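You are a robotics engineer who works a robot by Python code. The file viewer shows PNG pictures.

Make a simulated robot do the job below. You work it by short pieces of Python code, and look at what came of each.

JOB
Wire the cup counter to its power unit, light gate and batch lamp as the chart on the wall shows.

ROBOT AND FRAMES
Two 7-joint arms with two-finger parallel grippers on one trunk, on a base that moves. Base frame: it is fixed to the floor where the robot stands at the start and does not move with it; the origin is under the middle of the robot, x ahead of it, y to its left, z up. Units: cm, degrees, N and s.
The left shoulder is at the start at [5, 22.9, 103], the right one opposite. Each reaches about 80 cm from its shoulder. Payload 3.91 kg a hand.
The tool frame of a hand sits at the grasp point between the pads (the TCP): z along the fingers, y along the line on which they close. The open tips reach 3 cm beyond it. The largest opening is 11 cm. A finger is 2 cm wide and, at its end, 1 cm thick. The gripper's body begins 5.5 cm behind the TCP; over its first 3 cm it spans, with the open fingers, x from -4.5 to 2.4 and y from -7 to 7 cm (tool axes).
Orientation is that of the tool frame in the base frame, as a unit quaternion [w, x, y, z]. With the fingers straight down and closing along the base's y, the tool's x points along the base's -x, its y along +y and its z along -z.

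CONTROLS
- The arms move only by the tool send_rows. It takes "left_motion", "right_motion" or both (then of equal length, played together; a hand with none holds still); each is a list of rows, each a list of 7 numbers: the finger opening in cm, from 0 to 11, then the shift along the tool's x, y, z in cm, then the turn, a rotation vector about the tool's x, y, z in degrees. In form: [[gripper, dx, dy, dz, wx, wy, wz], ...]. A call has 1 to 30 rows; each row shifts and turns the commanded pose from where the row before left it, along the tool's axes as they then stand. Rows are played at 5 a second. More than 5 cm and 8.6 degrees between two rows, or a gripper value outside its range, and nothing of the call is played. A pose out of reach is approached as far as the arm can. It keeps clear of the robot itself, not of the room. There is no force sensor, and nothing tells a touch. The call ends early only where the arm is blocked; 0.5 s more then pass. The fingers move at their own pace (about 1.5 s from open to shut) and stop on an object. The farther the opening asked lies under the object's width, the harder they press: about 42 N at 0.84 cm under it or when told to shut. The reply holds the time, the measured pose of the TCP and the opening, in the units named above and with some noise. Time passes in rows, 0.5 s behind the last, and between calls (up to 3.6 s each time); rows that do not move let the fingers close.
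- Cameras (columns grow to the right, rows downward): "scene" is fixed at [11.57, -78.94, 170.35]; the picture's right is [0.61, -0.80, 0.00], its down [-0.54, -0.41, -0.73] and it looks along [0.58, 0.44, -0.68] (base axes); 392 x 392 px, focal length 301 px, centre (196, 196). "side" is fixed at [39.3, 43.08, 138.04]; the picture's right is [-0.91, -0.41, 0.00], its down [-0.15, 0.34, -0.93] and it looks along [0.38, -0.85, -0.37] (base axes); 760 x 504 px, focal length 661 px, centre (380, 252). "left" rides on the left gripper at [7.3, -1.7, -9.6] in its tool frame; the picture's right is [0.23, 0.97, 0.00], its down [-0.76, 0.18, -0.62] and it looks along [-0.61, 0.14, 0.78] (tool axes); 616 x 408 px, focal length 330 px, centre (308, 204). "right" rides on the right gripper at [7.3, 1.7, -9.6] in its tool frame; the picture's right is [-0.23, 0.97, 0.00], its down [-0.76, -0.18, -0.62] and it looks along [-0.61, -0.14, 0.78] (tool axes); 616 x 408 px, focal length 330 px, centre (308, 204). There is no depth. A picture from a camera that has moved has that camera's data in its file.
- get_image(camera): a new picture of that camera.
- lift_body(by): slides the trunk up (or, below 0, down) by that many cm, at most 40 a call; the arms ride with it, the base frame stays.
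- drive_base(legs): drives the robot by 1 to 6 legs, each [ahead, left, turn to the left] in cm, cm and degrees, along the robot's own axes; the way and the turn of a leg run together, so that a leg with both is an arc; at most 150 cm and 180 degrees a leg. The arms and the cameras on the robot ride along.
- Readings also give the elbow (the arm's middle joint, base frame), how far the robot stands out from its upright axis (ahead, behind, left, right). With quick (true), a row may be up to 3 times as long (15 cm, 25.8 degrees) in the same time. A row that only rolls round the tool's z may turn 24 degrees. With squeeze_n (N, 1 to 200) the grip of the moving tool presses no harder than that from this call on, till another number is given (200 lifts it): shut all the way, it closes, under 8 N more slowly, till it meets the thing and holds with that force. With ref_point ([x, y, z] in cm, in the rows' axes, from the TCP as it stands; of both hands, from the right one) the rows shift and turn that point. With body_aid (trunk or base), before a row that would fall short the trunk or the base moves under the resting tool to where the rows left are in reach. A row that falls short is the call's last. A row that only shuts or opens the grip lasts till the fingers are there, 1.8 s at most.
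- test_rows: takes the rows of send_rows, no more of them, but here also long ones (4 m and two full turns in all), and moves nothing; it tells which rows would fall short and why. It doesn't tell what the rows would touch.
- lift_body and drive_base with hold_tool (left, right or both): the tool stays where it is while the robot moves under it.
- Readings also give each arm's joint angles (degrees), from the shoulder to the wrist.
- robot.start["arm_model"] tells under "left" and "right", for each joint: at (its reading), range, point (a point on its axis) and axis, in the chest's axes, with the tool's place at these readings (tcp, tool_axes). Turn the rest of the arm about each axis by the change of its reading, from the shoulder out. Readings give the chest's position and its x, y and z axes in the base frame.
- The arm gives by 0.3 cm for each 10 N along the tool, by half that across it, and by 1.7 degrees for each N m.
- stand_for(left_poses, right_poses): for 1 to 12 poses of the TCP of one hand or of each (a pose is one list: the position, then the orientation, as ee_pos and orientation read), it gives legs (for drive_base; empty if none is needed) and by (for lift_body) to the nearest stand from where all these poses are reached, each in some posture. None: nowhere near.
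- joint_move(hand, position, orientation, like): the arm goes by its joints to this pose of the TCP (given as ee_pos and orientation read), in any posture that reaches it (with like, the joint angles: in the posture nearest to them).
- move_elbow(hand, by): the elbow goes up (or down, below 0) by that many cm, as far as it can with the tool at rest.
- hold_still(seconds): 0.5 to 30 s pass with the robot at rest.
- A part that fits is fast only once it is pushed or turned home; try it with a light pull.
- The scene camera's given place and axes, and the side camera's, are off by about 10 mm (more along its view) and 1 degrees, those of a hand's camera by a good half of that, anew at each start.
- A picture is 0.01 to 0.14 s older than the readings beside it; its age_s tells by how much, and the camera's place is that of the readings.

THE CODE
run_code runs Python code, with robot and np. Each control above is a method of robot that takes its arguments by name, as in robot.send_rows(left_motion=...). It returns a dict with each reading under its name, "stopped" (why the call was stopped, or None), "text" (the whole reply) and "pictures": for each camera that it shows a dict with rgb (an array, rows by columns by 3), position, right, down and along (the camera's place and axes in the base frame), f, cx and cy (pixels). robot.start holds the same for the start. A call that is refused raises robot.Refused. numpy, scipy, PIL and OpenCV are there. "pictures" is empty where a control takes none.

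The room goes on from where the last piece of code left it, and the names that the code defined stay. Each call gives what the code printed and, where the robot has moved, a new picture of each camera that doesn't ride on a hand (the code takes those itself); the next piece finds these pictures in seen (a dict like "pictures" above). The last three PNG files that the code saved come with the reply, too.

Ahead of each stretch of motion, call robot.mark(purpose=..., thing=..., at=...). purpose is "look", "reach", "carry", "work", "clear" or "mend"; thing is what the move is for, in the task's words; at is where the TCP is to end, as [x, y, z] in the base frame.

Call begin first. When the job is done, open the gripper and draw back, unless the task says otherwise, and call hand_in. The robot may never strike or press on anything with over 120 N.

Request:
begin()

```text
The code runs in /workdir/runs/start0.
t: 0.0
left_ee_pos: [34.56, -7.1, 115.56]
left_orientation: [0.0, 0.001, 1.0, 0.001]
left_grip_width: 11.0
left_joint angles: [124.3, -2.9, -71.2, 68.9, -61.0, 115.2, -95.7]
left_elbow: [30.21, 19.5, 120.85]
right_ee_pos: [32.86, -34.98, 113.39]
right_orientation: [0.0, 0.0, 1.0, 0.0]
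right_grip_width: 11.01
right_joint angles: [-3.4, 125.2, 35.1, 99.8, -47.6, 108.5, -150.5]
right_elbow: [7.94, -47.47, 121.8]
trunk travel left (down, up): [-25.0, 25.3]
robot x, y, heading: [-0.42, 0.64, 0.2]
stands out: [39.1, 29.5, 29.5, 54.9]
chest position: [0.04, 0.06, 103.01]
chest axes: [[1.0, 0.0, 0.0], [0.0, 1.0, 0.0], [0.0, 0.0, 1.0]]
at 0 s; pictures: scene, side
```

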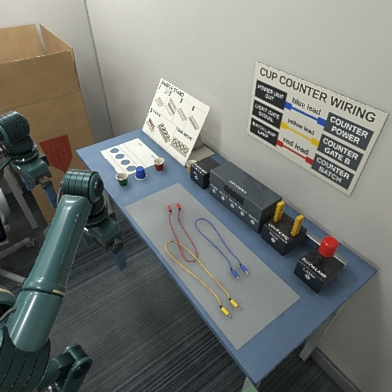

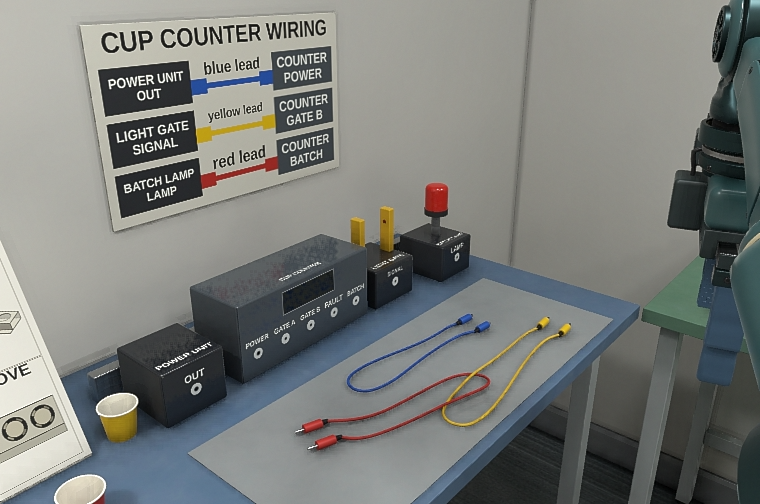

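```python
import numpy as np, cv2, os
from PIL import Image
print(robot.start.keys())
print(robot.start['text'])
print(robot.start['arm_model'])
P={}
for c in ['scene','side','left','right']:
    r=robot.get_image(camera=c)
    p=r['pictures'][c]; P[c]=p
    print(c,{k:v for k,v in p.items() if k!='rgb'})
    Image.fromarray(p['rgb']).save(f'{c}0.png')
Image.fromarray(P['scene']['rgb']).resize((1176,1176),Image.LANCZOS).save('scene0_big.png')
Image.fromarray(P['left']['rgb']).save('l.png');Image.fromarray(P['right']['rgb']).save('r.png')
print(os.getcwd())
```

```text
dict_keys(['stopped', 'text', 't', 'left_ee_pos', 'left_orientation', 'left_grip_width', 'left_joint angles', 'left_elbow', 'right_ee_pos', 'right_orientation', 'right_grip_width', 'right_joint angles', 'right_elbow', 'trunk travel left (down, up)', 'robot x, y, heading', 'stands out', 'chest position', 'chest axes', 'pictures', 'arm_model'])
t: 0.0
left_ee_pos: [34.56, -7.1, 115.56]
left_orientation: [0.0, 0.001, 1.0, 0.001]
left_grip_width: 11.0
left_joint angles: [124.3, -2.9, -71.2, 68.9, -61.0, 115.2, -95.7]
left_elbow: [30.21, 19.5, 120.85]
right_ee_pos: [32.86, -34.98, 113.39]
right_orientation: [0.0, 0.0, 1.0, 0.0]
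right_grip_width: 11.01
right_joint angles: [-3.4, 125.2, 35.1, 99.8, -47.6, 108.5, -150.5]
right_elbow: [7.94, -47.47, 121.8]
trunk travel left (down, up): [-25.0, 25.3]
robot x, y, heading: [-0.42, 0.64, 0.2]
stands out: [39.1, 29.5, 29.5, 54.9]
chest position: [0.04, 0.06, 103.01]
chest axes: [[1.0, 0.0, 0.0], [0.0, 1.0, 0.0], [0.0, 0.0, 1.0]]
{'left': {'at': [124.33, -2.88, -71.23, 68.9, -60.95, 115.16, -95.73], 'range': [[-66.0, 170.0], [-23.0, 147.0], [-147.0, 147.0], [2.0, 144.0], [-164.0, 164.0], [-115.0, 115.0], [-172.0, 172.0]], 'point': [[5.0, 16.46, 0.0], [5.0, 22.9, 0.0], [12.67, 22.43, 5.24], [30.13, 19.45, 17.94], [32.7, 11.39, 22.9], [34.55, -6.97, 31.59], [34.55, -6.98, 26.09]], 'axis': [[0.0, -1.0, 0.0], [-0.564, 0.0, 0.8258], [-0.8248, 0.0503, -0.5632], [0.5206, -0.3214, -0.791], [-0.0909, 0.9003, -0.4256], [0.9949, 0.1005, 0.0002], [-0.0002, 0.0005, 1.0]], 'slides': [False, False, False, False, False, False, False], 'tcp': [34.55, -6.98, 12.59], 'tool_axes': [[-1.0, -0.0006, -0.0002], [-0.0006, 1.0, -0.0005], [0.0002, -0.0005, -1.0]]}, 'right': {'at': [-3.37, 125.24, 35.13, 99.85, -47.62, 108.46, -150.48], 'range': [[-66.0, 170.0], [-23.0, 147.0], [-147.0, 147.0], [2.0, 144.0], [-164.0, 164.0], [-115.0, 115.0], [-172.0, 172.0]], 'point': [[5.0, -16.46, 0.0], [5.0, -22.9, 0.0], [5.32, -30.5, 5.36], [7.74, -47.56, 18.7], [16.02, -44.57, 23.01], [32.87, -35.05, 29.47], [32.87, -35.05, 23.97]], 'axis': [[0.0, -1.0, 0.0], [-0.9983, 0.0, 0.0587], [0.0339, -0.8168, 0.576], [-0.5352, 0.4719, 0.7006], [0.8258, 0.4668, 0.3164], [-0.4921, 0.8706, -0.0002], [-0.0002, -0.0003, -1.0]], 'slides': [False, False, False, False, False, False, False], 'tcp': [32.87, -35.05, 10.47], 'tool_axes': [[-1.0, 0.0007, 0.0002], [0.0007, 1.0, -0.0003], [-0.0002, -0.0003, -1.0]]}}
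scene {'position': array([ 11.57, -78.94, 170.35]), 'right': array([ 0.6057, -0.7957,  0.    ]), 'down': array([-0.5446, -0.4145, -0.7291]), 'along': array([ 0.5802,  0.4416, -0.6844]), 'f': 301.1, 'cx': 196.0, 'cy': 196.0, 'age_s': 0.02}
side {'position': array([ 39.3 ,  43.08, 138.04]), 'right': array([-0.9123, -0.4095,  0.    ]), 'down': array([-0.1527,  0.3402, -0.9279]), 'along': array([ 0.38  , -0.8465, -0.3729]), 'f': 661.2, 'cx': 380.0, 'cy': 252.0, 'age_s': 0.019}
left {'position': array([ 27.39,  -8.62, 125.21]), 'right': array([-0.2287,  0.9735, -0.0014]), 'down': array([0.7619, 0.18  , 0.6223]), 'along': array([ 0.606 ,  0.1412, -0.7828]), 'f': 330.2, 'cx': 308.0, 'cy': 204.0, 'age_s': 0.028}
right {'position': array([ 25.64, -33.4 , 123.15]), 'right': array([ 0.227 ,  0.9739, -0.0019]), 'down': array([ 0.7625, -0.1766,  0.6224]), 'along': array([ 0.6059, -0.1428, -0.7826]), 'f': 330.2, 'cx': 308.0, 'cy': 204.0, 'age_s': 0.029}
/workdir/runs/start0
at 0 s; pictures: scene0_big.png, l.png, r.png
```

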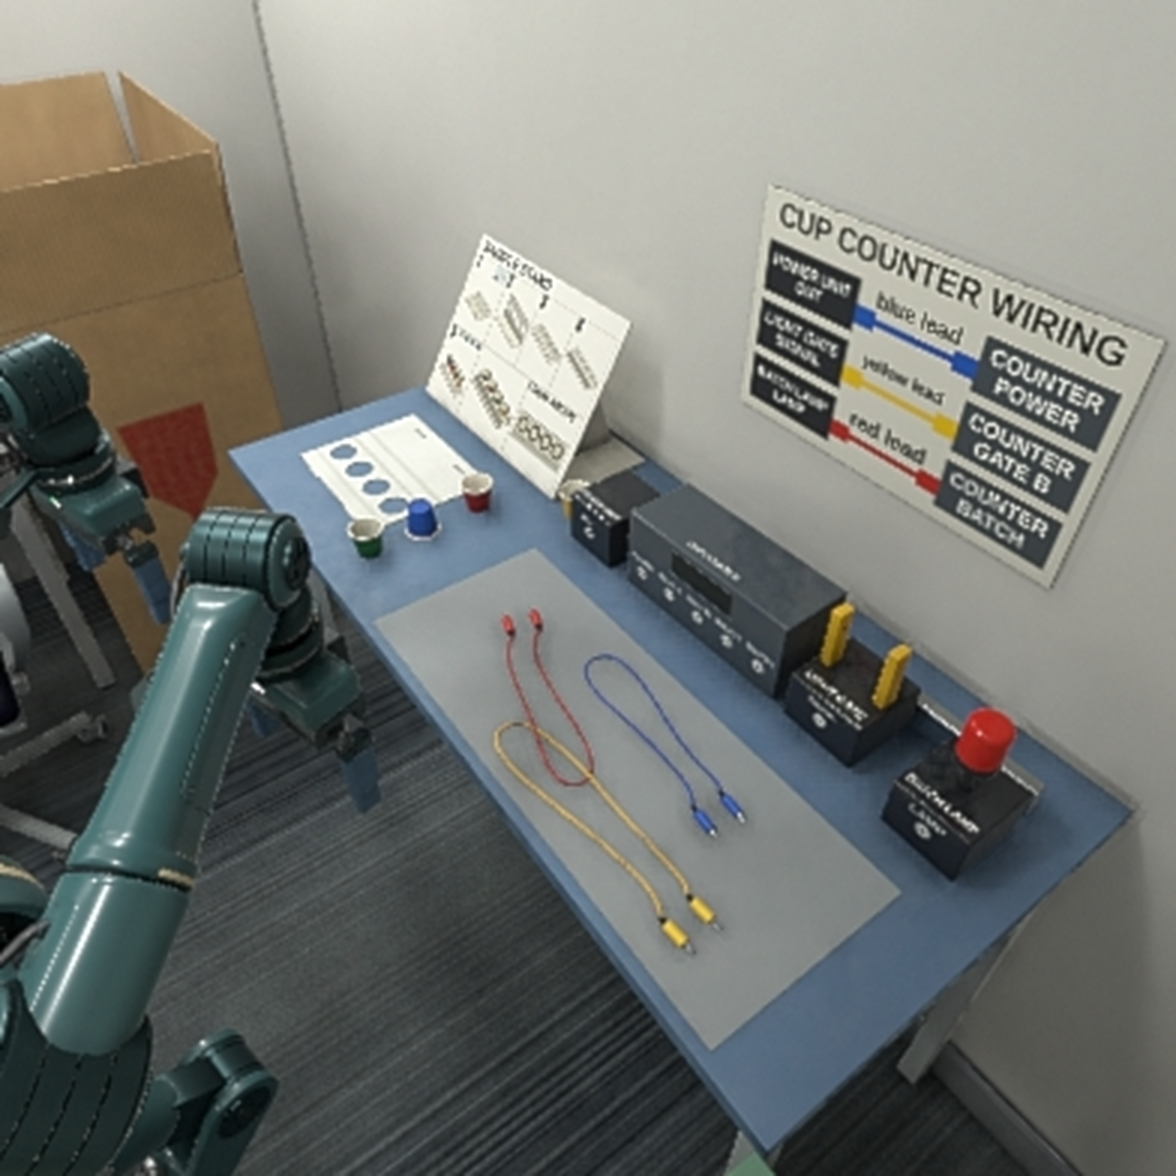

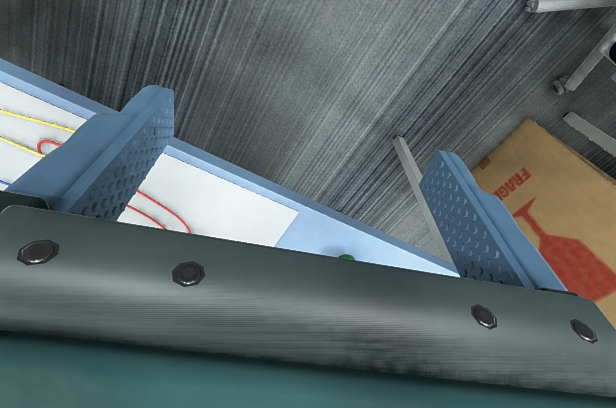

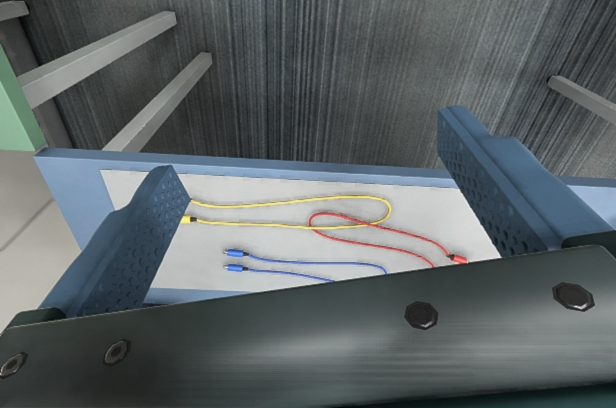

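```python
def crop(img,x0,y0,x1,y1,s,name,grid=True,step=None):
    im=cv2.resize(img[y0:y1,x0:x1],None,fx=s,fy=s,interpolation=cv2.INTER_CUBIC)
    if grid:
        step=step or (10 if s>=5 else 20)
        for x in range((x0//step+1)*step,x1,step):
            X=int((x-x0+0.5)*s); cv2.line(im,(X,0),(X,8),(255,0,255),1); cv2.putText(im,str(x),(X-12,20),0,0.35,(255,0,255),1)
        for y in range((y0//step+1)*step,y1,step):
            Y=int((y-y0+0.5)*s); cv2.line(im,(0,Y),(8,Y),(255,0,255),1); cv2.putText(im,str(y),(10,Y+4),0,0.35,(255,0,255),1)
    Image.fromarray(im).save(name); return im
crop(P['side']['rgb'],100,170,490,440,3,'a.png')
crop(P['side']['rgb'],280,290,600,470,4,'b.png')
crop(P['scene']['rgb'],150,140,360,330,6,'c.png');
```

```text
at 0 s; pictures: a.png, b.png, c.png
```

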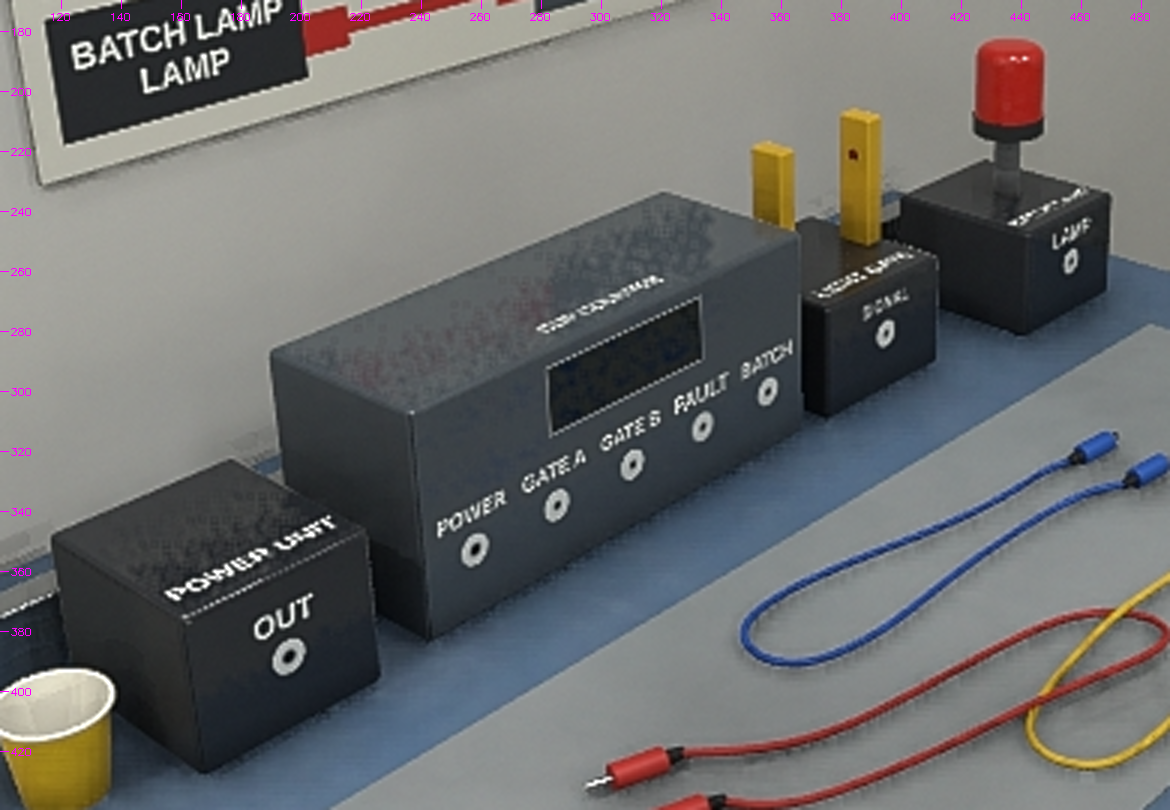

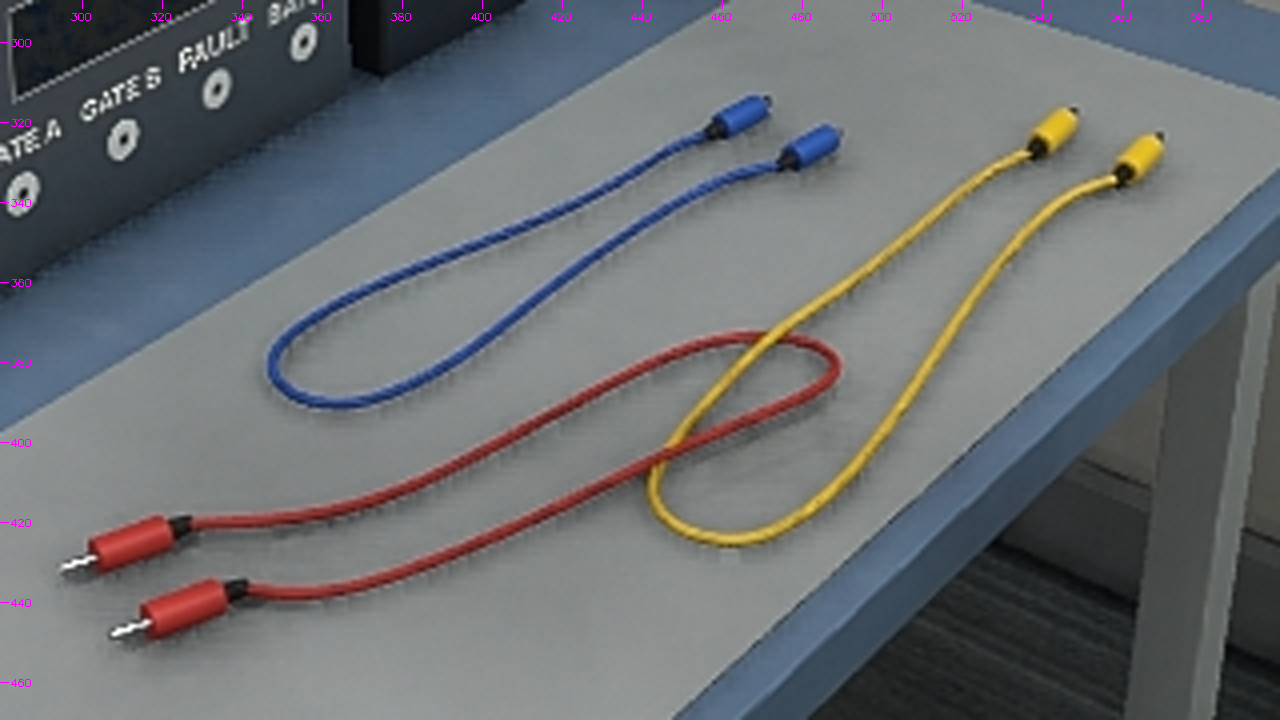

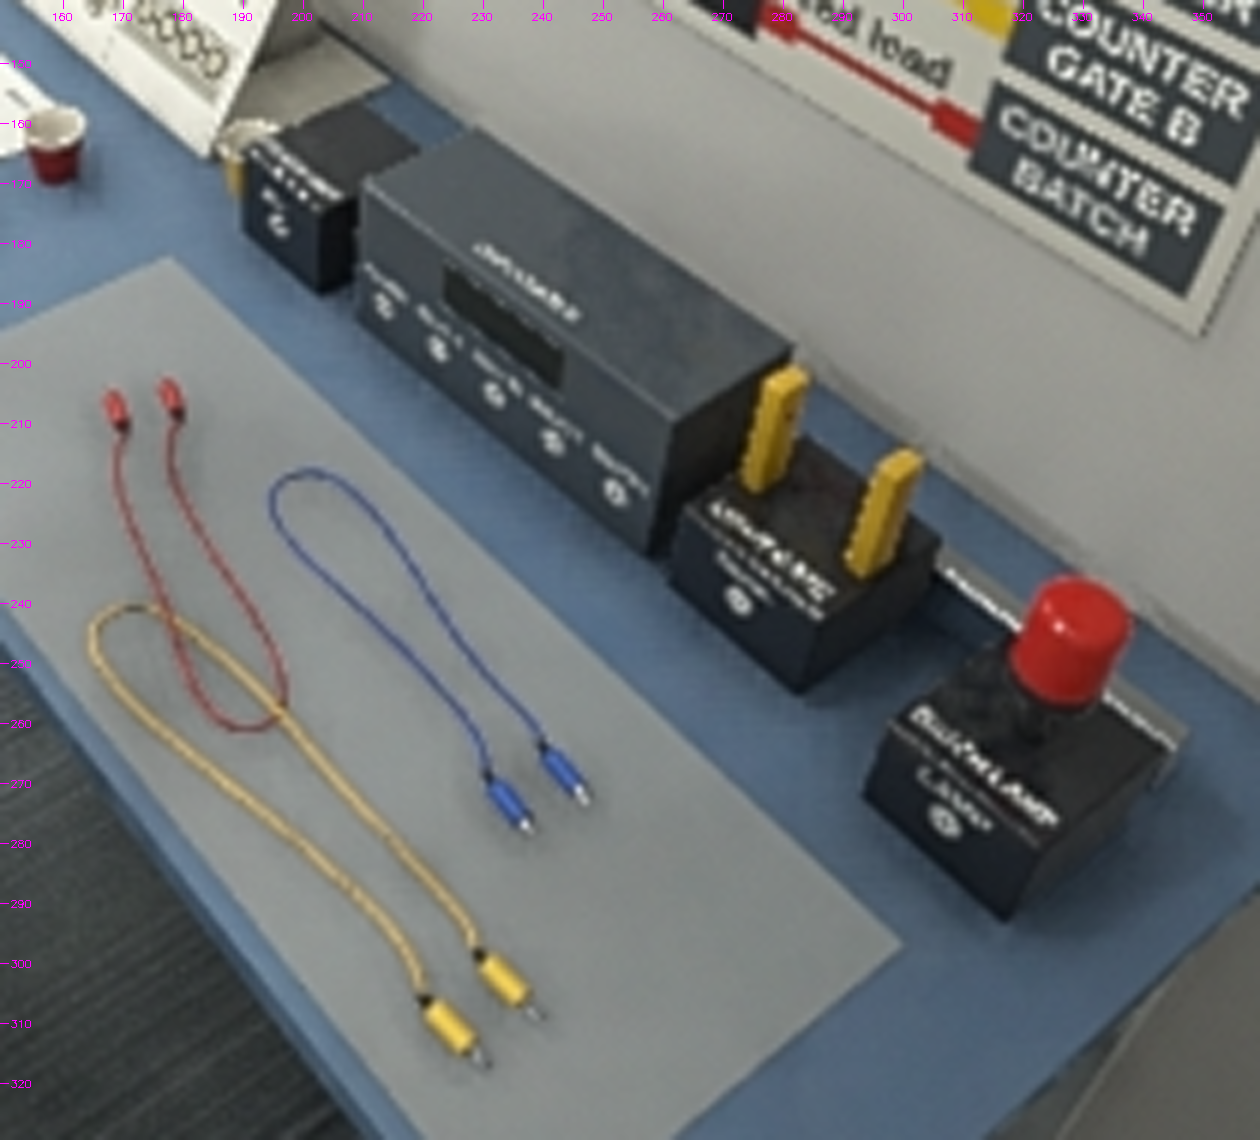

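```python
from scipy.spatial.transform import Rotation as Rot
from scipy.optimize import least_squares
np.set_printoptions(precision=2,suppress=True,linewidth=150)
def ray(p,uv):
    d=p['along']+p['right']*(uv[0]-p['cx'])/p['f']+p['down']*(uv[1]-p['cy'])/p['f']
    return np.array(p['position'],float),d/np.linalg.norm(d)
def proj(p,X):
    d=np.asarray(X,float)-p['position']; z=d@p['along']
    return np.stack([p['cx']+p['f']*(d@p['right'])/z,p['cy']+p['f']*(d@p['down'])/z],-1)
def tri(obs):
    A=np.zeros((3,3));b=np.zeros(3)
    for p,uv in obs:
        o,d=ray(p,uv);M=np.eye(3)-np.outer(d,d);A+=M;b+=M@o
    X=np.linalg.solve(A,b)
    return X,[np.round(proj(p,X)-uv,1) for p,uv in obs]
def onz(p,uv,z):
    o,d=ray(p,uv);return o+d*(z-o[2])/d[2]
A=lambda x,y:(100+x/3,170+y/3); B=lambda x,y:(280+x/4,290+y/4); C=lambda x,y:(150+x/6,140+y/6)
pts={'OUT':(A(288,657),C(278,224)),'POWER':(A(475,550),C(384,306)),'GA':(A(556,505),C(438,348)),'GB':(A(632,464),C(494,394)),'FAULT':(A(702,427),C(553,440)),'BATCH':(A(767,391),C(615,491)),'SIGNAL':(A(885,333),C(739,599)),'LAMP':(A(1071,261),C(945,820)),
'red1':(B(132,543),C(170,396)),'red2':(B(185,608),C(116,408)),'blue1':(B(742,115),C(563,770)),'blue2':(B(814,145),C(507,802)),'yel1':(B(1055,128),C(503,980)),'yel2':(B(1141,154),C(449,1026)),
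'red1b':(B(180,526),C(177,414)),'red2b':(B(236,591),C(122,428)),'blue1b':(B(715,130),C(543,746)),'blue2b':(B(788,160),C(489,776)),'yel1b':(B(1038,148),C(480,955)),'yel2b':(B(1124,174),C(425,1000)),
'cnt_tl':(A(413,412),C(364,182)),'cnt_tr':(A(798,234),C(673,422)),'cnt_btr':(A(664,192),C(795,345)),'cnt_btl':(A(271,353),C(478,127)),'cnt_bl':(A(430,640),C(357,318)),
'lamp_br':(A(1108,288),C(1005,918)),'lamp_bl':(A(1023,335),C(864,792)),'gate_br':(A(936,360),C(800,692)),'pu_br':(A(380,678),C(322,295)),
'mat_bl':((188,453),C(172,257)),'mat_br':((484,278),C(903,943))}
for k,(a,b) in pts.items():
    print(k,*tri([(P['side'],a),(P['scene'],b)]))
crop(P['right']['rgb'],150,170,500,300,4,'a.png');
```

```text
OUT [ 93.52 -17.11  86.17] [array([3.5, 3.9]), array([ 0.7, -1.5])]
POWER [ 90.88 -28.45  86.27] [array([3.5, 3.9]), array([ 0.8, -1.7])]
GA [ 89.49 -33.86  86.39] [array([3.4, 3.7]), array([ 0.8, -1.8])]
GB [ 88.02 -39.28  86.46] [array([3.4, 3.7]), array([ 0.9, -1.9])]
FAULT [ 86.59 -44.61  86.56] [array([3. , 3.2]), array([ 0.9, -1.8])]
BATCH [ 85.12 -49.99  86.67] [array([3.1, 3.3]), array([ 1. , -1.9])]
SIGNAL [ 81.95 -60.08  86.8 ] [array([3., 3.]), array([ 1., -2.])]
LAMP [ 74.93 -75.53  87.03] [array([2.9, 2.7]), array([ 1.2, -2.2])]
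red1 [ 77.13 -20.29  83.08] [array([3., 3.]), array([ 0.7, -1.2])]
red2 [ 73.98 -18.11  83.04] [array([2.9, 2.8]), array([ 0.7, -1.1])]
blue1 [ 67.34 -57.13  83.65] [array([2.8, 2.3]), array([ 1. , -1.6])]
blue2 [ 63.69 -55.75  83.66] [array([2.9, 2.3]), array([ 1.1, -1.6])]
yel1 [ 54.54 -61.19  83.89] [array([2.9, 2. ]), array([ 1.1, -1.6])]
yel2 [ 50.78 -60.36  83.91] [array([2.8, 1.8]), array([ 1.1, -1.5])]
red1b [ 76.1  -21.77  83.08] [array([3.1, 3. ]), array([ 0.7, -1.2])]
red2b [ 72.88 -19.62  82.97] [array([3. , 2.9]), array([ 0.7, -1.1])]
blue1b [ 68.04 -55.41  83.6 ] [array([2.7, 2.3]), array([ 1. , -1.5])]
blue2b [ 64.41 -54.07  83.66] [array([2.6, 2.1]), array([ 0.9, -1.4])]
yel1b [ 54.98 -59.48  83.71] [array([2.5, 1.8]), array([ 1. , -1.4])]
yel2b [ 51.21 -58.61  83.76] [array([2.6, 1.7]), array([ 1. , -1.4])]
cnt_tl [ 91.85 -25.6   95.16] [array([3.1, 3.7]), array([ 0.6, -1.6])]
cnt_tr [ 84.41 -52.96  95.43] [array([3.4, 3.8]), array([ 1.1, -2.3])]
cnt_btr [ 94.73 -55.71  95.46] [array([3.2, 3.9]), array([ 1. , -2.4])]
cnt_btl [102.17 -28.12  95.02] [array([3.6, 4.5]), array([ 0.7, -2. ])]
cnt_bl [ 91.94 -25.48  82.56] [array([3.1, 3.4]), array([ 0.7, -1.4])]
lamp_br [ 73.68 -80.19  83.56] [array([2.4, 2.2]), array([ 1. , -1.9])]
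lamp_bl [ 76.7  -71.08  83.16] [array([2.6, 2.4]), array([ 1. , -1.9])]
gate_br [ 80.67 -65.28  83.12] [array([2.3, 2.2]), array([ 0.8, -1.6])]
pu_br [ 92.43 -21.95  82.44] [array([2.9, 3.1]), array([ 0.6, -1.3])]
mat_bl [ 89.68 -10.02  81.87] [array([3.7, 4. ]), array([ 0.7, -1.4])]
mat_br [ 69.43 -76.5   83.11] [array([2.7, 2.3]), array([ 1.1, -2. ])]
at 0 s; pictures: a.png
```

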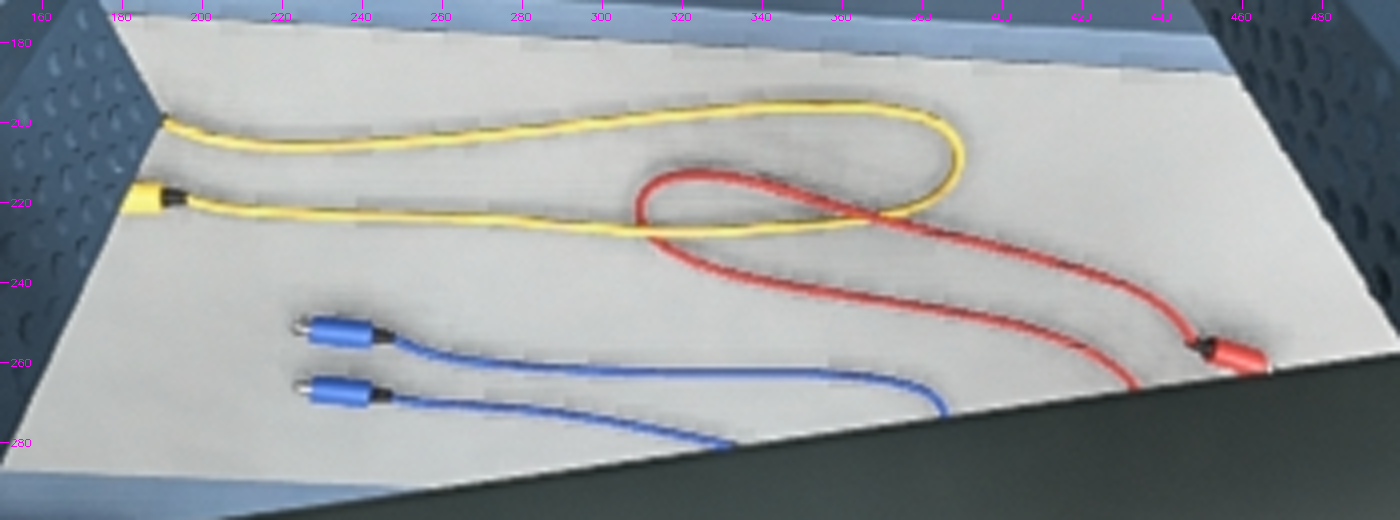

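```python
import time
D=lambda x,y:(150+x/4,170+y/4)
rp={'red2':D(1238,354),'red2b':D(1205,347),'blue1':D(340,391),'blue2':D(341,330),'blue1b':D(381,395),'blue2b':D(384,336),'yel1b':D(174,198)}
def adj(p,x):
    R=Rot.from_rotvec(np.radians(x[3:6])).as_matrix()
    q=dict(p);q['position']=p['position']+x[:3]
    for k in('right','down','along'):q[k]=R@p[k]
    return q
names=list(pts)
X0=np.array([tri([(P['side'],pts[k][0]),(P['scene'],pts[k][1])])[0] for k in names])
def res(x):
    cs=[adj(P[c],x[6*i:6*i+6]) for i,c in enumerate(['side','scene','right'])]
    X=dict(zip(names,x[18:].reshape(-1,3)));r=[]
    for k in names:
        r+=list((proj(cs[0],X[k])-pts[k][0])/0.5)+list((proj(cs[1],X[k])-pts[k][1])/0.4)
        if k in rp:r+=list((proj(cs[2],X[k])-rp[k])/0.5)
    r+=list(x[0:3]/0.7)+list(x[3:6]/0.6)+list(x[6:9]/0.7)+list(x[9:12]/0.6)+list(x[12:15]/0.35)+list(x[15:18]/0.35)
    for grp,s in((['OUT','POWER','GA','GB','FAULT','BATCH','SIGNAL','LAMP'],0.1),(['red1','red2','blue1','blue2','yel1','yel2'],0.05),(['cnt_tl','cnt_tr','cnt_btr','cnt_btl'],0.1),(['mat_bl','mat_br'],0.1)):
        z=np.array([X[k][2] for k in grp]);r+=list((z-z.mean())/s)
    return np.array(r)
s=least_squares(res,np.r_[np.zeros(18),X0.ravel()],loss='soft_l1')
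print(s.x[:18].reshape(3,6),np.sqrt(np.mean(s.fun**2)))
W=dict(zip(names,s.x[18:].reshape(-1,3)))
side=adj(P['side'],s.x[:6]);scene=adj(P['scene'],s.x[6:12])
d=W['POWER']-W['BATCH'];th=np.degrees(np.arctan2(d[1],d[0]))-90;print('heading',th)
RT=Rot.from_euler('z',th,degrees=True).as_matrix()
for k in names:print(k,W[k],W[k]@RT)
zt=W['mat_bl'][2]
for n,uv in {'tab_fl':(230/3,453/3),'tab_fr':(765/3,1148/3),'tab_br':(1135/3,812/3),'mat_fl':(375/3,622/3),'mat_fr':(712/3,1047/3)}.items():
    X=onz(scene,uv,zt);print(n,X,X@RT)
X,e=tri([(side,(643,307)),(scene,(737/3,1128/3))]);print('green',X,X@RT,e)
for n,uv in {'redloop':(490,381),'yelloop':(443,411),'blueloop':(348,382),'x1':(446,402),'x2':(473,373)}.items():
    X=onz(side,uv,zt+.3);print(n,X,X@RT)
```

```text
[[ 0.19 -0.5  -0.22  0.34 -0.13 -0.34]
 [-0.13 -0.06  0.89  0.37 -0.16  0.09]
 [-0.01  0.12 -0.09 -0.04  0.04  0.2 ]] 0.34607199757174995
heading -14.556607363643096
OUT [ 93.01 -16.54  87.14] [94.18  7.37 87.14]
POWER [ 90.49 -27.78  87.12] [94.56 -4.14 87.12]
GA [ 89.15 -33.19  87.13] [94.63 -9.71 87.13]
GB [ 87.72 -38.59  87.13] [ 94.6  -15.3   87.13]
FAULT [ 86.3  -43.91  87.13] [ 94.57 -20.81  87.13]
BATCH [ 84.9  -49.3   87.14] [ 94.56 -26.38  87.14]
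SIGNAL [ 81.76 -59.4   87.13] [ 94.07 -36.94  87.13]
LAMP [ 74.83 -74.91  87.12] [ 91.26 -53.7   87.12]
red1 [ 76.84 -19.56  83.9 ] [79.29  0.39 83.9 ]
red2 [ 73.67 -17.33  83.89] [75.66  1.75 83.89]
blue1 [ 67.26 -56.35  83.89] [ 79.27 -37.64  83.89]
blue2 [ 63.62 -54.93  83.88] [ 75.39 -37.18  83.88]
yel1 [ 54.58 -60.41  83.89] [ 68.01 -44.75  83.89]
yel2 [ 50.83 -59.55  83.89] [ 64.17 -44.87  83.89]
red1b [ 75.82 -20.98  83.92] [78.66 -1.25 83.92]
red2b [ 72.62 -18.77  83.89] [75.01  0.09 83.89]
blue1b [ 67.95 -54.65  83.85] [ 79.51 -35.82  83.85]
blue2b [ 64.33 -53.24  83.88] [ 75.65 -35.37  83.88]
yel1b [ 55.   -58.67  83.79] [ 67.98 -42.97  83.79]
yel2b [ 51.24 -57.78  83.78] [ 64.12 -43.05  83.78]
cnt_tl [ 91.36 -25.03  95.87] [94.72 -1.27 95.87]
cnt_tr [ 84.2  -52.32  95.86] [ 94.65 -29.47  95.86]
cnt_btr [ 94.42 -55.16  95.9 ] [105.25 -29.66  95.9 ]
cnt_btl [101.62 -27.61  95.86] [105.29  -1.19  95.86]
cnt_bl [ 91.48 -24.82  83.45] [94.78 -1.03 83.45]
lamp_br [ 73.58 -79.58  83.57] [ 91.22 -58.53  83.57]
lamp_bl [ 76.56 -70.41  83.31] [ 91.8  -48.91  83.31]
gate_br [ 80.46 -64.62  83.33] [ 94.12 -42.32  83.33]
pu_br [ 91.92 -21.32  83.34] [94.32  2.47 83.34]
mat_bl [89.16 -9.39 83.07] [88.66 13.32 83.07]
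mat_br [ 69.37 -75.86  83.1 ] [ 86.21 -55.99  83.1 ]
tab_fl [76.8  48.57 83.07] [62.12 66.32 83.07]
tab_fr [ 39.74 -76.16  83.07] [ 57.6  -63.73  83.07]
tab_br [ 94.58 -92.9   83.07] [114.89 -66.14  83.07]
mat_fl [63.57 -1.79 83.07] [61.98 14.24 83.07]
mat_fr [ 44.04 -68.19  83.07] [ 59.76 -54.93  83.07]
green [ 39.43 -73.5   83.73] [ 56.63 -61.24  83.73] [array([0.1, 0.1]), array([ 0.1, -0.1])]
redloop [ 58.47 -39.93  83.37] [ 66.63 -23.95  83.37]
yelloop [ 62.44 -30.16  83.37] [ 68.02 -13.5   83.37]
blueloop [ 77.58 -31.36  83.37] [ 82.97 -10.85  83.37]
x1 [ 62.74 -32.33  83.37] [ 68.85 -15.52  83.37]
x2 [ 61.38 -41.02  83.37] [ 69.72 -24.27  83.37]
at 0 s; pictures: none, as the robot has not moved
```

```python
for uv in [(643,307),(700,324),(700,257)]:
    X=onz(side,uv,83.7);print(X,X@RT)
for uv in [(42,148),(0,45),(22,110)]:
    X=onz(P['right'],uv,83.7);print('r',X,X@RT)
AM=robot.start['arm_model']
def fk(hand,q):
    m=AM[hand];R=np.eye(3);t=np.zeros(3);el=None
    for i in range(7):
        a=np.array(m['axis'][i]);a/=np.linalg.norm(a);p=np.array(m['point'][i])
        if i==3: el=R@p+t
        Ri=Rot.from_rotvec(a*np.radians(q[i]-m['at'][i])).as_matrix()
        t=t+R@(p-Ri@p);R=R@Ri
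    return R@np.array(m['tcp'])+t,R@np.array(m['tool_axes']).T,el
def Rtool(head,tilt,roll=0):
    h=np.radians(head);a=np.radians(tilt);f=np.array([np.cos(h),np.sin(h),0]);l=np.array([-np.sin(h),np.cos(h),0]);up=np.array([0,0,1.])
    z=f*np.sin(a)-up*np.cos(a);x=np.cross(l,z)
    return Rot.from_rotvec(f*np.radians(roll)).as_matrix()@np.stack([x,l,z],1)
def q2R(q):return Rot.from_quat([q[1],q[2],q[3],q[0]]).as_matrix()
def R2q(R):
    q=Rot.from_matrix(R).as_quat();return [float(q[3]),float(q[0]),float(q[1]),float(q[2])]
def ik(hand,p,R,q0,w=0.01):
    rg=np.array(AM[hand]['range']);mid=rg.mean(1);half=(rg[:,1]-rg[:,0])/2
    def f(q):
        t,Rq,_=fk(hand,q);return np.r_[t-p,np.degrees(Rot.from_matrix(Rq@R.T).as_rotvec())*.5,w*((q-mid)/half)**3*10]
    s=least_squares(f,np.clip(q0,rg[:,0]+.1,rg[:,1]-.1),bounds=(rg[:,0],rg[:,1]),max_nfev=60)
    return s.x,np.linalg.norm(s.fun[:6])
TILT=30
def gp(G,head,tilt=TILT,d=2.2):
    R=Rtool(head,tilt);return np.array(G)-d*R[:,2],R
def hd(k):
    d=W[k]-W[k+'b'];return np.degrees(np.arctan2(d[1],d[0]))
fw=RT[:,0]
poses={k:gp(W[k],hd(k)) for k in['red1','red2','blue1','blue2','yel1','yel2']}
print({k:round(hd(k)) for k in poses})
poses.update({k:gp(W[k]-1.8*fw,th) for k in['OUT','POWER','GB','BATCH','SIGNAL','LAMP']})
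def ev(u,v,dz,h=th):
    Rb=Rot.from_euler('z',h,degrees=True).as_matrix();c=RT@np.array([u,v,0])+[0,0,103+dz]
    for hand,ks in(('left',['blue1','POWER','blue2','OUT','yel1','GB','yel2','SIGNAL']),('right',['SIGNAL','red1','BATCH','red2','LAMP'])):
        q=np.array(AM[hand]['at'])
        for k in ks:
            p,R=poses[k];q,e=ik(hand,(p-c)@Rb,Rb.T@R,q);print(hand,k,np.round(q),round(e,2),np.round((Rb@fk(hand,q)[2]+c)@RT))
ev(25,-22,5)
```

```text
[ 39.45 -73.59  83.7 ] [ 56.68 -61.31  83.7 ]
[ 30.13 -70.66  83.7 ] [ 46.92 -60.82  83.7 ]
[  29.96 -103.1    83.7 ] [ 54.91 -92.26  83.7 ]
r [ 38.71 -73.33  83.7 ] [ 55.9  -61.25  83.7 ]
r [ 26.63 -68.68  83.7 ] [ 43.03 -59.78  83.7 ]
r [ 33.55 -71.94  83.7 ] [ 50.56 -61.2   83.7 ]
{'red1': 54, 'red2': 54, 'blue1': -112, 'blue2': -113, 'yel1': -104, 'yel2': -103}
left blue1 [ 107.   -3. -128.   87.  -90.   19. -172.] 12.24 [ 60.  -2. 116.]
left POWER [  93.   28. -101.   69. -106.   61. -132.] 0.0 [ 58.  14. 109.]
left blue2 [ 108.   -1. -127.   92.  -90.   20. -172.] 10.55 [ 60.  -1. 117.]
left OUT [  90.   41.  -96.   70. -104.   59. -146.] 0.0 [ 55.  20. 108.]
left yel1 [  96.   -7. -108.   83.  -90.   42. -172.] 4.18 [ 60.  -5. 110.]
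left GB [  92.   12. -100.   60. -108.   64. -125.] 0.0 [ 61.   5. 109.]
left yel2 [  94.   -7. -105.   85.  -90.   44. -172.] 1.93 [ 60.  -5. 110.]
left SIGNAL [  87.  -23.  -90.   25. -116.   65. -127.] 3.23 [ 58. -13. 106.]
right SIGNAL [ -66.  147.   52.   89.  -96.   43. -120.] 6.79 [ 55. -60. 118.]
right red1 [ -66.  147.   61.  113.  -83.   25. -172.] 25.28 [ 55. -60. 118.]
right BATCH [ -66.  147.   57.   96. -102.   44. -111.] 13.53 [ 55. -60. 118.]
right red2 [ -66.  147.   62.  116.  -87.   25. -166.] 25.32 [ 55. -60. 118.]
right LAMP [ -64.  141.   40.   79.  -81.   38. -143.] 0.0 [ 53. -63. 118.]
at 0 s; pictures: none, as the robot has not moved
```

```python
rng=np.random.default_rng(0)
def base(u,v,dz,h=None):
    h=th if h is None else h
    return Rot.from_euler('z',h,degrees=True).as_matrix(),RT@np.array([u,v,0])+[0,0,103+dz]
def fam(hand,p,R,Rb,c,n=14):
    rg=np.array(AM[hand]['range']);out=[]
    for i in range(n):
        q,e=ik(hand,(p-c)@Rb,Rb.T@R,rng.uniform(rg[:,0],rg[:,1]))
        if e<0.1 and not any(np.abs(q-o).max()<25 for o in out):out.append(q)
    return out
Rb,c=base(25,-22,5)
t0=time.time()
for hand,ks in(('left',['blue1','POWER','yel1']),('right',['blue1','yel1','red1','BATCH','LAMP'])):
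    for k in ks:
        for q in fam(hand,*poses[k],Rb,c):print(hand,k,np.round(q),np.round((Rb@fk(hand,q)[2]+c)@RT))
print(time.time()-t0)
```

```text
left blue1 [  87.   -8. -100.   43.  -61.   62.  126.] [ 60.  -5. 106.]
left blue1 [ 79.  -8. -78.  43.  95. -71. -51.] [ 60.  -5. 102.]
left POWER [ 81.  28. -80.  69.  61. -71.  43.] [ 58.  14. 104.]
left POWER [ 65.  21. -48.  69.  38. -84.  32.] [57. 10. 97.]
left POWER [ 57. -23.  26.  69. 149.  87. 166.] [ 55. -10.  94.]
left POWER [  87.   29.  -89.   69. -113.   66. -134.] [ 58.  14. 107.]
left yel1 [ 77.  -8. -85.  71.  82. -63. -12.] [ 60.  -5. 102.]
right blue1 [  96.   10. -113.   64.   90.  -99.  149.] [ 61. -48. 110.]
right blue1 [  97.    9. -116.   64.  -87.   97.  -31.] [ 61. -48. 111.]
right yel1 [ 104.   32. -117.  106.   86.  -96.  161.] [ 57. -60. 114.]
right red1 [ 79. -16. -83.  45.  81. -60. -10.] [ 59. -35. 103.]
right red1 [ 81. -16. -87.  45. -95.  58. 170.] [ 59. -35. 104.]
right BATCH [ 80.   8. -75.  57.  52. -76.  49.] [ 61. -47. 103.]
right BATCH [  92.    8.  -99.   58. -108.   65. -124.] [ 61. -47. 109.]
right LAMP [112. -20. 131.  79. -90. -45. -62.] [ 58. -36. 118.]
right LAMP [  90.   49.  -95.   79. -106.   60. -145.] [ 52. -67. 108.]
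right LAMP [ 48.  11.   3.  79.   9. -97.  -5.] [ 54. -51.  89.]
right LAMP [ 67.  45. -58.  79.  57. -75.  28.] [ 52. -66. 100.]
right LAMP [113. -19. 134.  79.  88.  44. 118.] [ 58. -36. 118.]
right LAMP [ 64. -21.  52.  79. 141.  88. 140.] [ 57. -35.  96.]
right LAMP [-64. 141.  41.  79.  99. -39.  37.] [ 53. -63. 117.]
right LAMP [ 92.  49. -98.  79.  76. -59.  35.] [ 52. -67. 108.]
15.88963770866394
at 0 s; pictures: none, as the robot has not moved
```

```python
o,d=ray(scene,(91,358))
for y in(-10,0,10):print(o+d*(y-o[1])/d[1])
TILT=20
poses={k:gp(W[k],hd(k),20,2.7) for k in['red1','red2','blue1','blue2','yel1','yel2']}
poses.update({k:gp(W[k]-1.8*fw,th,20,2.7) for k in['OUT','POWER','GB','BATCH','SIGNAL','LAMP']})
def ev(u,v,dz):
    Rb,c=base(u,v,dz)
    for hand,ks in(('left',['blue1','OUT','blue2','POWER','yel1','GB']),('right',['yel2','SIGNAL','red1','BATCH','red2','LAMP'])):
        q=np.array([85,0,-85,60,85,-70,-40 if hand=='left' else 140.])
        for k in ks:
            p,R=poses[k];q,e=ik(hand,(p-c)@Rb,Rb.T@R,q);print(hand,k,np.round(q),round(e,2),np.round((Rb@fk(hand,q)[2]+c)@RT))
ev(26,-21,7)
L=[list(map(float,poses[k][0]))+R2q(poses[k][1]) for k in['blue1','OUT','blue2','POWER','yel1','GB']]
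Rr=[list(map(float,poses[k][0]))+R2q(poses[k][1]) for k in['yel2','SIGNAL','red1','BATCH','red2','LAMP']]
print(robot.stand_for(left_poses=L,right_poses=Rr)['text'])
crop(P['left']['rgb'],30,70,200,230,5,'a.png');crop(P['left']['rgb'],400,130,570,300,5,'b.png');
crop(P['side']['rgb'],620,0,760,400,2,'c.png');
```

```text
[ 22.15 -10.    24.04]
[23.71  0.    2.71]
[ 25.26  10.   -18.63]
left blue1 [ 81. -15. -82.  37.  91. -75. -48.] 0.0 [ 60.  -8. 105.]
left OUT [ 82.  36. -80.  62.  73. -74.  27.] 0.0 [ 57.  19. 107.]
left blue2 [ 80.  -7. -85.  56.  90. -74. -37.] 0.0 [ 61.  -4. 105.]
left POWER [ 84.  23. -83.  60.  71. -75.  38.] 0.0 [ 60.  12. 107.]
left yel1 [ 80. -16. -88.  63.  83. -70. -12.] 0.0 [ 60.  -8. 105.]
left GB [ 85.   7. -84.  49.  69. -76.  44.] 0.0 [ 62.   3. 108.]
right yel2 [  96.   46. -109.  120.   81.  -95.  163.] 0.0 [ 54. -65. 112.]
right SIGNAL [ 84.  23. -84.  62.  71. -75.  40.] 0.0 [ 60. -54. 107.]
right red1 [ 81. -21. -84.  36.  82. -69. -12.] 0.0 [ 59. -31. 106.]
right BATCH [ 85.   6. -85.  49.  69. -76.  44.] 0.0 [ 62. -45. 108.]
right red2 [ 80. -19. -86.  48.  79. -69.  -2.] 0.0 [ 59. -32. 105.]
right LAMP [ 81.  45. -80.  71.  74. -74.  26.] 0.0 [ 54. -65. 107.]
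legs: [[37.5, -22.5, 0.0], [0.0, 0.0, -30.0]]
by: 0.0
at 0 s; pictures: scene, side, a.png, b.png, c.png
```

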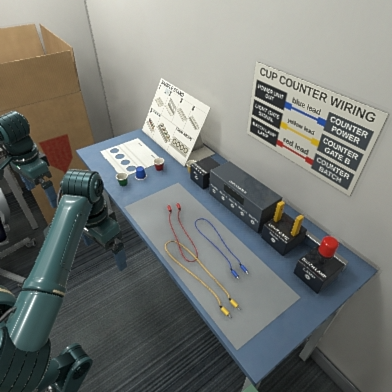

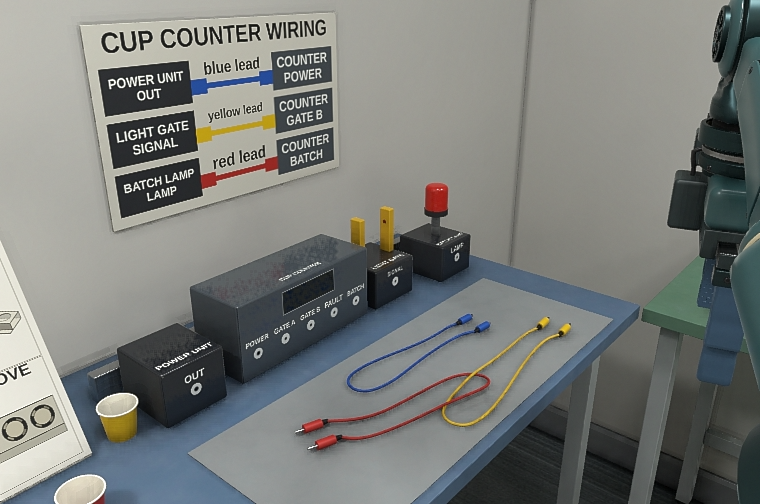

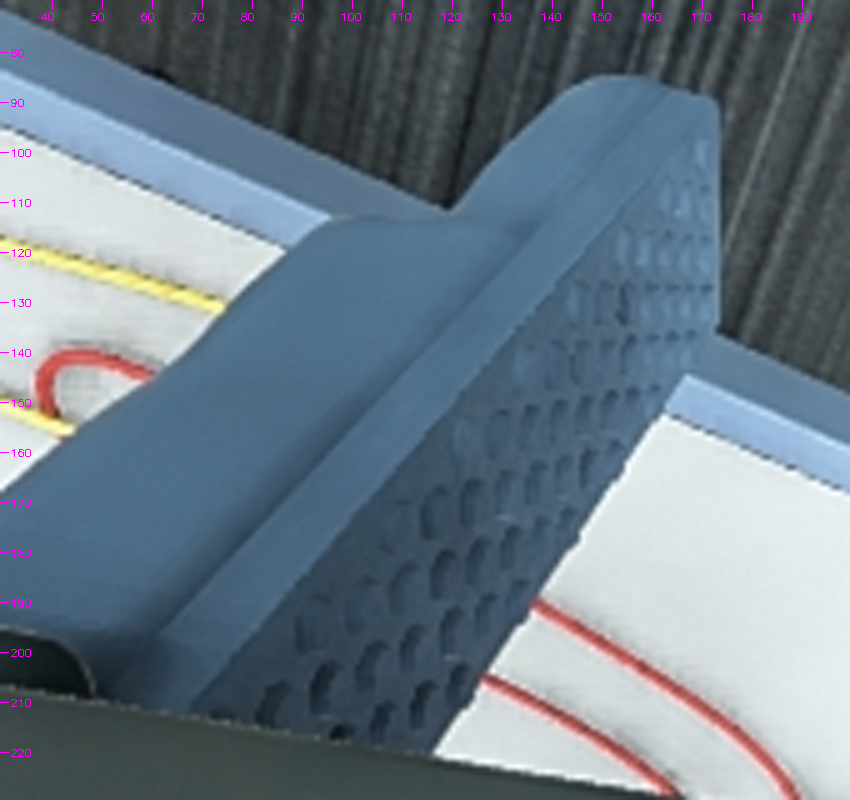

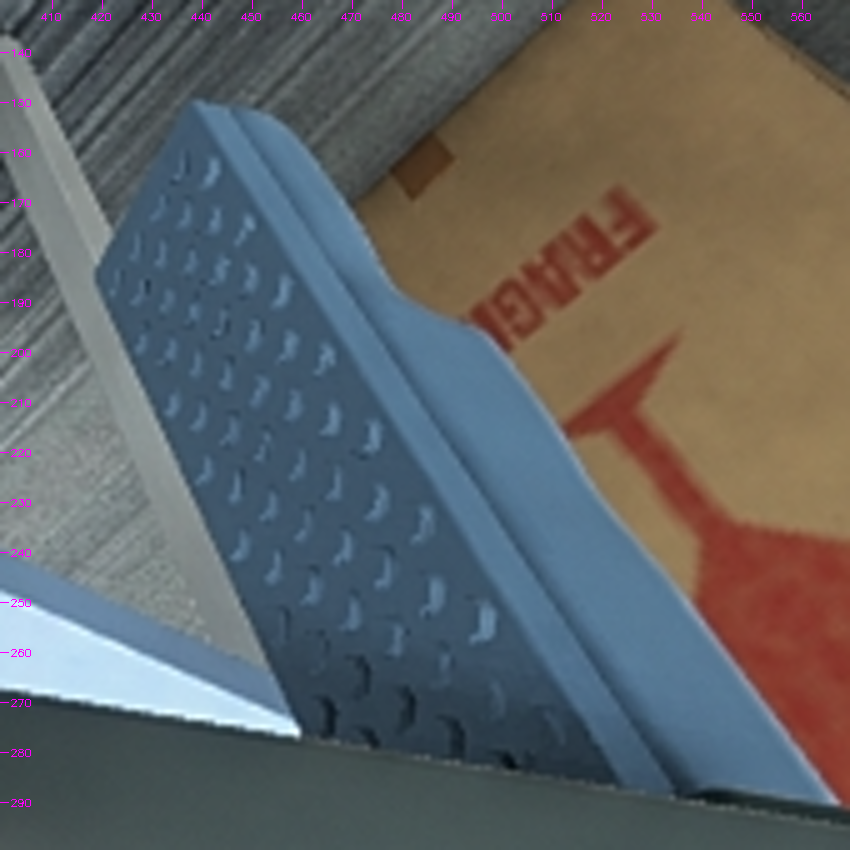

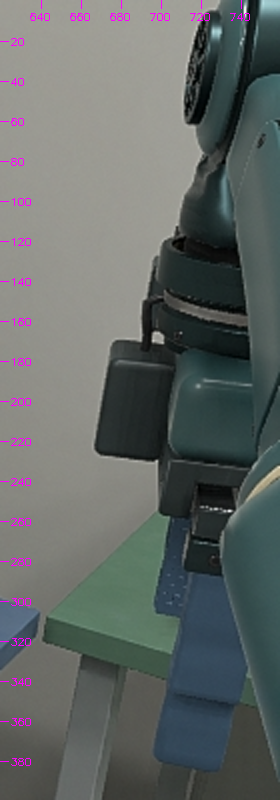

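```python
for a in[(29,-20,6),(31,-19,6),(33,-20,6)]:
    print(a);ev(*a)
```

```text
(29, -20, 6)
left blue1 [ 81. -11. -84.  49.  91. -74. -39.] 0.0 [ 64.  -5. 105.]
left OUT [ 84.  41. -83.  74.  74. -75.  34.] 0.0 [ 59.  22. 107.]
left blue2 [ 81.  -6. -86.  64.  90. -73. -30.] 0.0 [ 64.  -2. 104.]
left POWER [ 87.  27. -87.  71.  72. -76.  46.] 0.0 [ 62.  15. 107.]
left yel1 [ 81. -16. -89.  68.  82. -70.  -5.] 0.0 [ 63.  -8. 104.]
left GB [ 87.  11. -88.  61.  71. -77.  52.] 0.0 [ 65.   7. 108.]
right yel2 [  99.   50. -110.  127.   82.  -96.  166.] 0.0 [ 55. -65. 112.]
right SIGNAL [ 86.  29. -87.  74.  72. -76.  46.] 0.0 [ 62. -56. 107.]
right red1 [ 81. -14. -86.  54.  80. -70.  -1.] 0.0 [ 63. -33. 105.]
right BATCH [ 87.  13. -88.  64.  72. -77.  52.] 0.0 [ 65. -48. 108.]
right red2 [ 81. -14. -88.  62.  78. -70.   7.] 0.0 [ 63. -34. 105.]
right LAMP [ 82.  52. -81.  80.  75. -75.  29.] 0.0 [ 55. -66. 107.]
(31, -19, 6)
left blue1 [ 81. -11. -85.  54.  90. -73. -34.] 0.0 [ 66.  -4. 105.]
left OUT [ 85.  43. -84.  81.  74. -75.  38.] 0.0 [ 60.  24. 107.]
left blue2 [ 81.  -6. -87.  68.  89. -72. -26.] 0.0 [ 66.  -2. 104.]
left POWER [ 87.  29. -89.  78.  72. -77.  51.] 0.0 [ 64.  17. 108.]
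left yel1 [ 81. -18. -89.  70.  81. -70.  -2.] 0.0 [ 65.  -7. 104.]
left GB [ 88.  12. -90.  67.  72. -78.  57.] 0.0 [ 67.   8. 108.]
right yel2 [  98.   53. -109.  131.   80.  -97.  167.] 0.0 [ 56. -66. 111.]
right SIGNAL [ 87.  34. -88.  81.  73. -76.  49.] 0.0 [ 63. -57. 108.]
right red1 [ 81. -10. -87.  63.  79. -70.   4.] 0.0 [ 66. -35. 105.]
right BATCH [ 88.  18. -90.  72.  72. -77.  56.] 0.0 [ 66. -49. 108.]
right red2 [ 82. -10. -88.  70.  77. -70.  12.] 0.0 [ 66. -34. 105.]
right LAMP [ 82.  56. -80.  85.  75. -75.  30.] 0.0 [ 55. -66. 107.]
(33, -20, 6)
left blue1 [ 81.  -7. -86.  64.  89. -73. -29.] 0.0 [ 68.  -3. 104.]
left OUT [ 84.  48. -84.  86.  73. -76.  40.] 0.0 [ 60.  24. 107.]
left blue2 [ 81.  -3. -87.  75.  88. -72. -21.] 0.0 [ 68.  -1. 104.]
left POWER [ 88.  33. -89.  84.  72. -77.  53.] 0.0 [ 65.  18. 108.]
left yel1 [ 81. -15. -90.  77.  80. -71.   3.] 0.0 [ 67.  -7. 104.]
left GB [ 89.  16. -92.  75.  72. -78.  61.] 0.0 [ 68.   9. 109.]
right yel2 [  98.   52. -110.  135.   81.  -97.  172.] 0.0 [ 58. -66. 111.]
right SIGNAL [ 88.  35. -89.  86.  72. -77.  53.] 0.0 [ 65. -59. 108.]
right red1 [ 81. -11. -88.  66.  78. -70.   8.] 0.0 [ 68. -35. 105.]
right BATCH [ 89.  19. -92.  77.  72. -78.  61.] 0.0 [ 68. -51. 109.]
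right red2 [ 82. -12. -89.  72.  76. -71.  16.] 0.0 [ 68. -35. 105.]
right LAMP [ 82.  58. -81.  92.  75. -75.  34.] 0.0 [ 56. -68. 107.]
at 0 s; pictures: none, as the robot has not moved
```

```python
fl=lambda v:[float(round(x,3)) for x in v]
S={}
def upd(r):
    for k,v in r.items():
        if k not in('pictures','text'):S[k]=v
    return r
def pose(hand,r=None):
    r=r or S;return np.array(r[hand+'_ee_pos'],float),q2R(r[hand+'_orientation'])
robot.mark(purpose='reach',thing='blue lead plug',at=fl(poses['blue1'][0]))
r=upd(robot.lift_body(by=6));print(r['text'])
dl=RT@np.array([29,-20,0.]);a=np.radians(th)
leg=Rot.from_euler('z',-a/2).apply(dl)/np.sinc(a/2/np.pi);print(leg)
r=upd(robot.drive_base(legs=[[float(leg[0]),float(leg[1]),float(th)]]));print(r['text'])
SH=[]
def shot(hand,name=None):
    r=upd(robot.get_image(camera=hand));p=dict(r['pictures'][hand]);p['hand']=hand;p['tcp'],p['R']=pose(hand,r);p['grip']=r[hand+'_grip_width'];SH.append(p)
    Image.fromarray(p['rgb']).save(name or f'{hand}.png');print('shot',len(SH)-1,hand,p['tcp']);return p
shot('left');shot('right');
```

```text
t: 1.3
left_ee_pos: [34.64, -7.01, 121.44]
left_orientation: [0.0, 0.0, 1.0, 0.001]
left_grip_width: 11.0
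left_joint angles: [124.1, -2.8, -71.2, 69.1, -61.1, 115.1, -95.6]
left_elbow: [30.29, 19.29, 126.96]
right_ee_pos: [32.92, -35.1, 119.35]
right_orientation: [0.0, 0.0, 1.0, 0.0]
right_grip_width: 11.01
right_joint angles: [-3.3, 125.2, 34.9, 100.0, -47.7, 108.3, -150.5]
right_elbow: [7.77, -47.5, 127.89]
trunk travel left (down, up): [-31.0, 19.3]
robot x, y, heading: [-0.42, 0.64, 0.2]
stands out: [39.1, 29.5, 29.5, 54.9]
chest position: [0.0, -0.0, 108.96]
chest axes: [[1.0, 0.0, -0.0001], [0.0, 1.0, 0.0001], [0.0001, -0.0001, 1.0]]
[ 26.3  -23.58   0.  ]
t: 4.3
left_ee_pos: [54.41, -43.28, 121.66]
left_orientation: [-0.001, 0.136, 0.991, 0.0]
left_grip_width: 11.0
left_joint angles: [124.2, -2.9, -71.1, 69.0, -61.1, 115.2, -95.6]
left_elbow: [57.48, -16.48, 127.01]
right_ee_pos: [45.23, -69.77, 119.47]
right_orientation: [0.0, 0.135, 0.991, 0.0]
right_grip_width: 11.01
right_joint angles: [-3.3, 125.2, 35.0, 100.0, -47.6, 108.4, -150.5]
right_elbow: [17.51, -74.74, 127.69]
trunk travel left (down, up): [-31.0, 19.3]
robot x, y, heading: [23.58, -27.08, -15.4]
stands out: [39.0, 29.5, 29.5, 54.9]
chest position: [22.99, -27.13, 109.12]
chest axes: [[0.9631, -0.269, -0.0001], [0.269, 0.9631, 0.0001], [0.0001, -0.0002, 1.0]]
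Traceback (most recent call last):
  File "code9", line 18, in <module>
    shot('left');shot('right');
    ~~~~^^^^^^^^
  File "code9", line 16, in shot
    r=upd(robot.get_image(camera=hand));p=dict(r['pictures'][hand]);p['hand']=hand;p['tcp'],p['R']=pose(hand,r);p['grip']=r[hand+'_grip_width'];SH.append(p)
                                                                                                   ~~~~^^^^^^^^
  File "code9", line 8, in pose
    r=r or S;return np.array(r[hand+'_ee_pos'],float),q2R(r[hand+'_orientation'])
                             ~^^^^^^^^^^^^^^^^
KeyError: 'left_ee_pos'
at 4 s; pictures: scene, side
```

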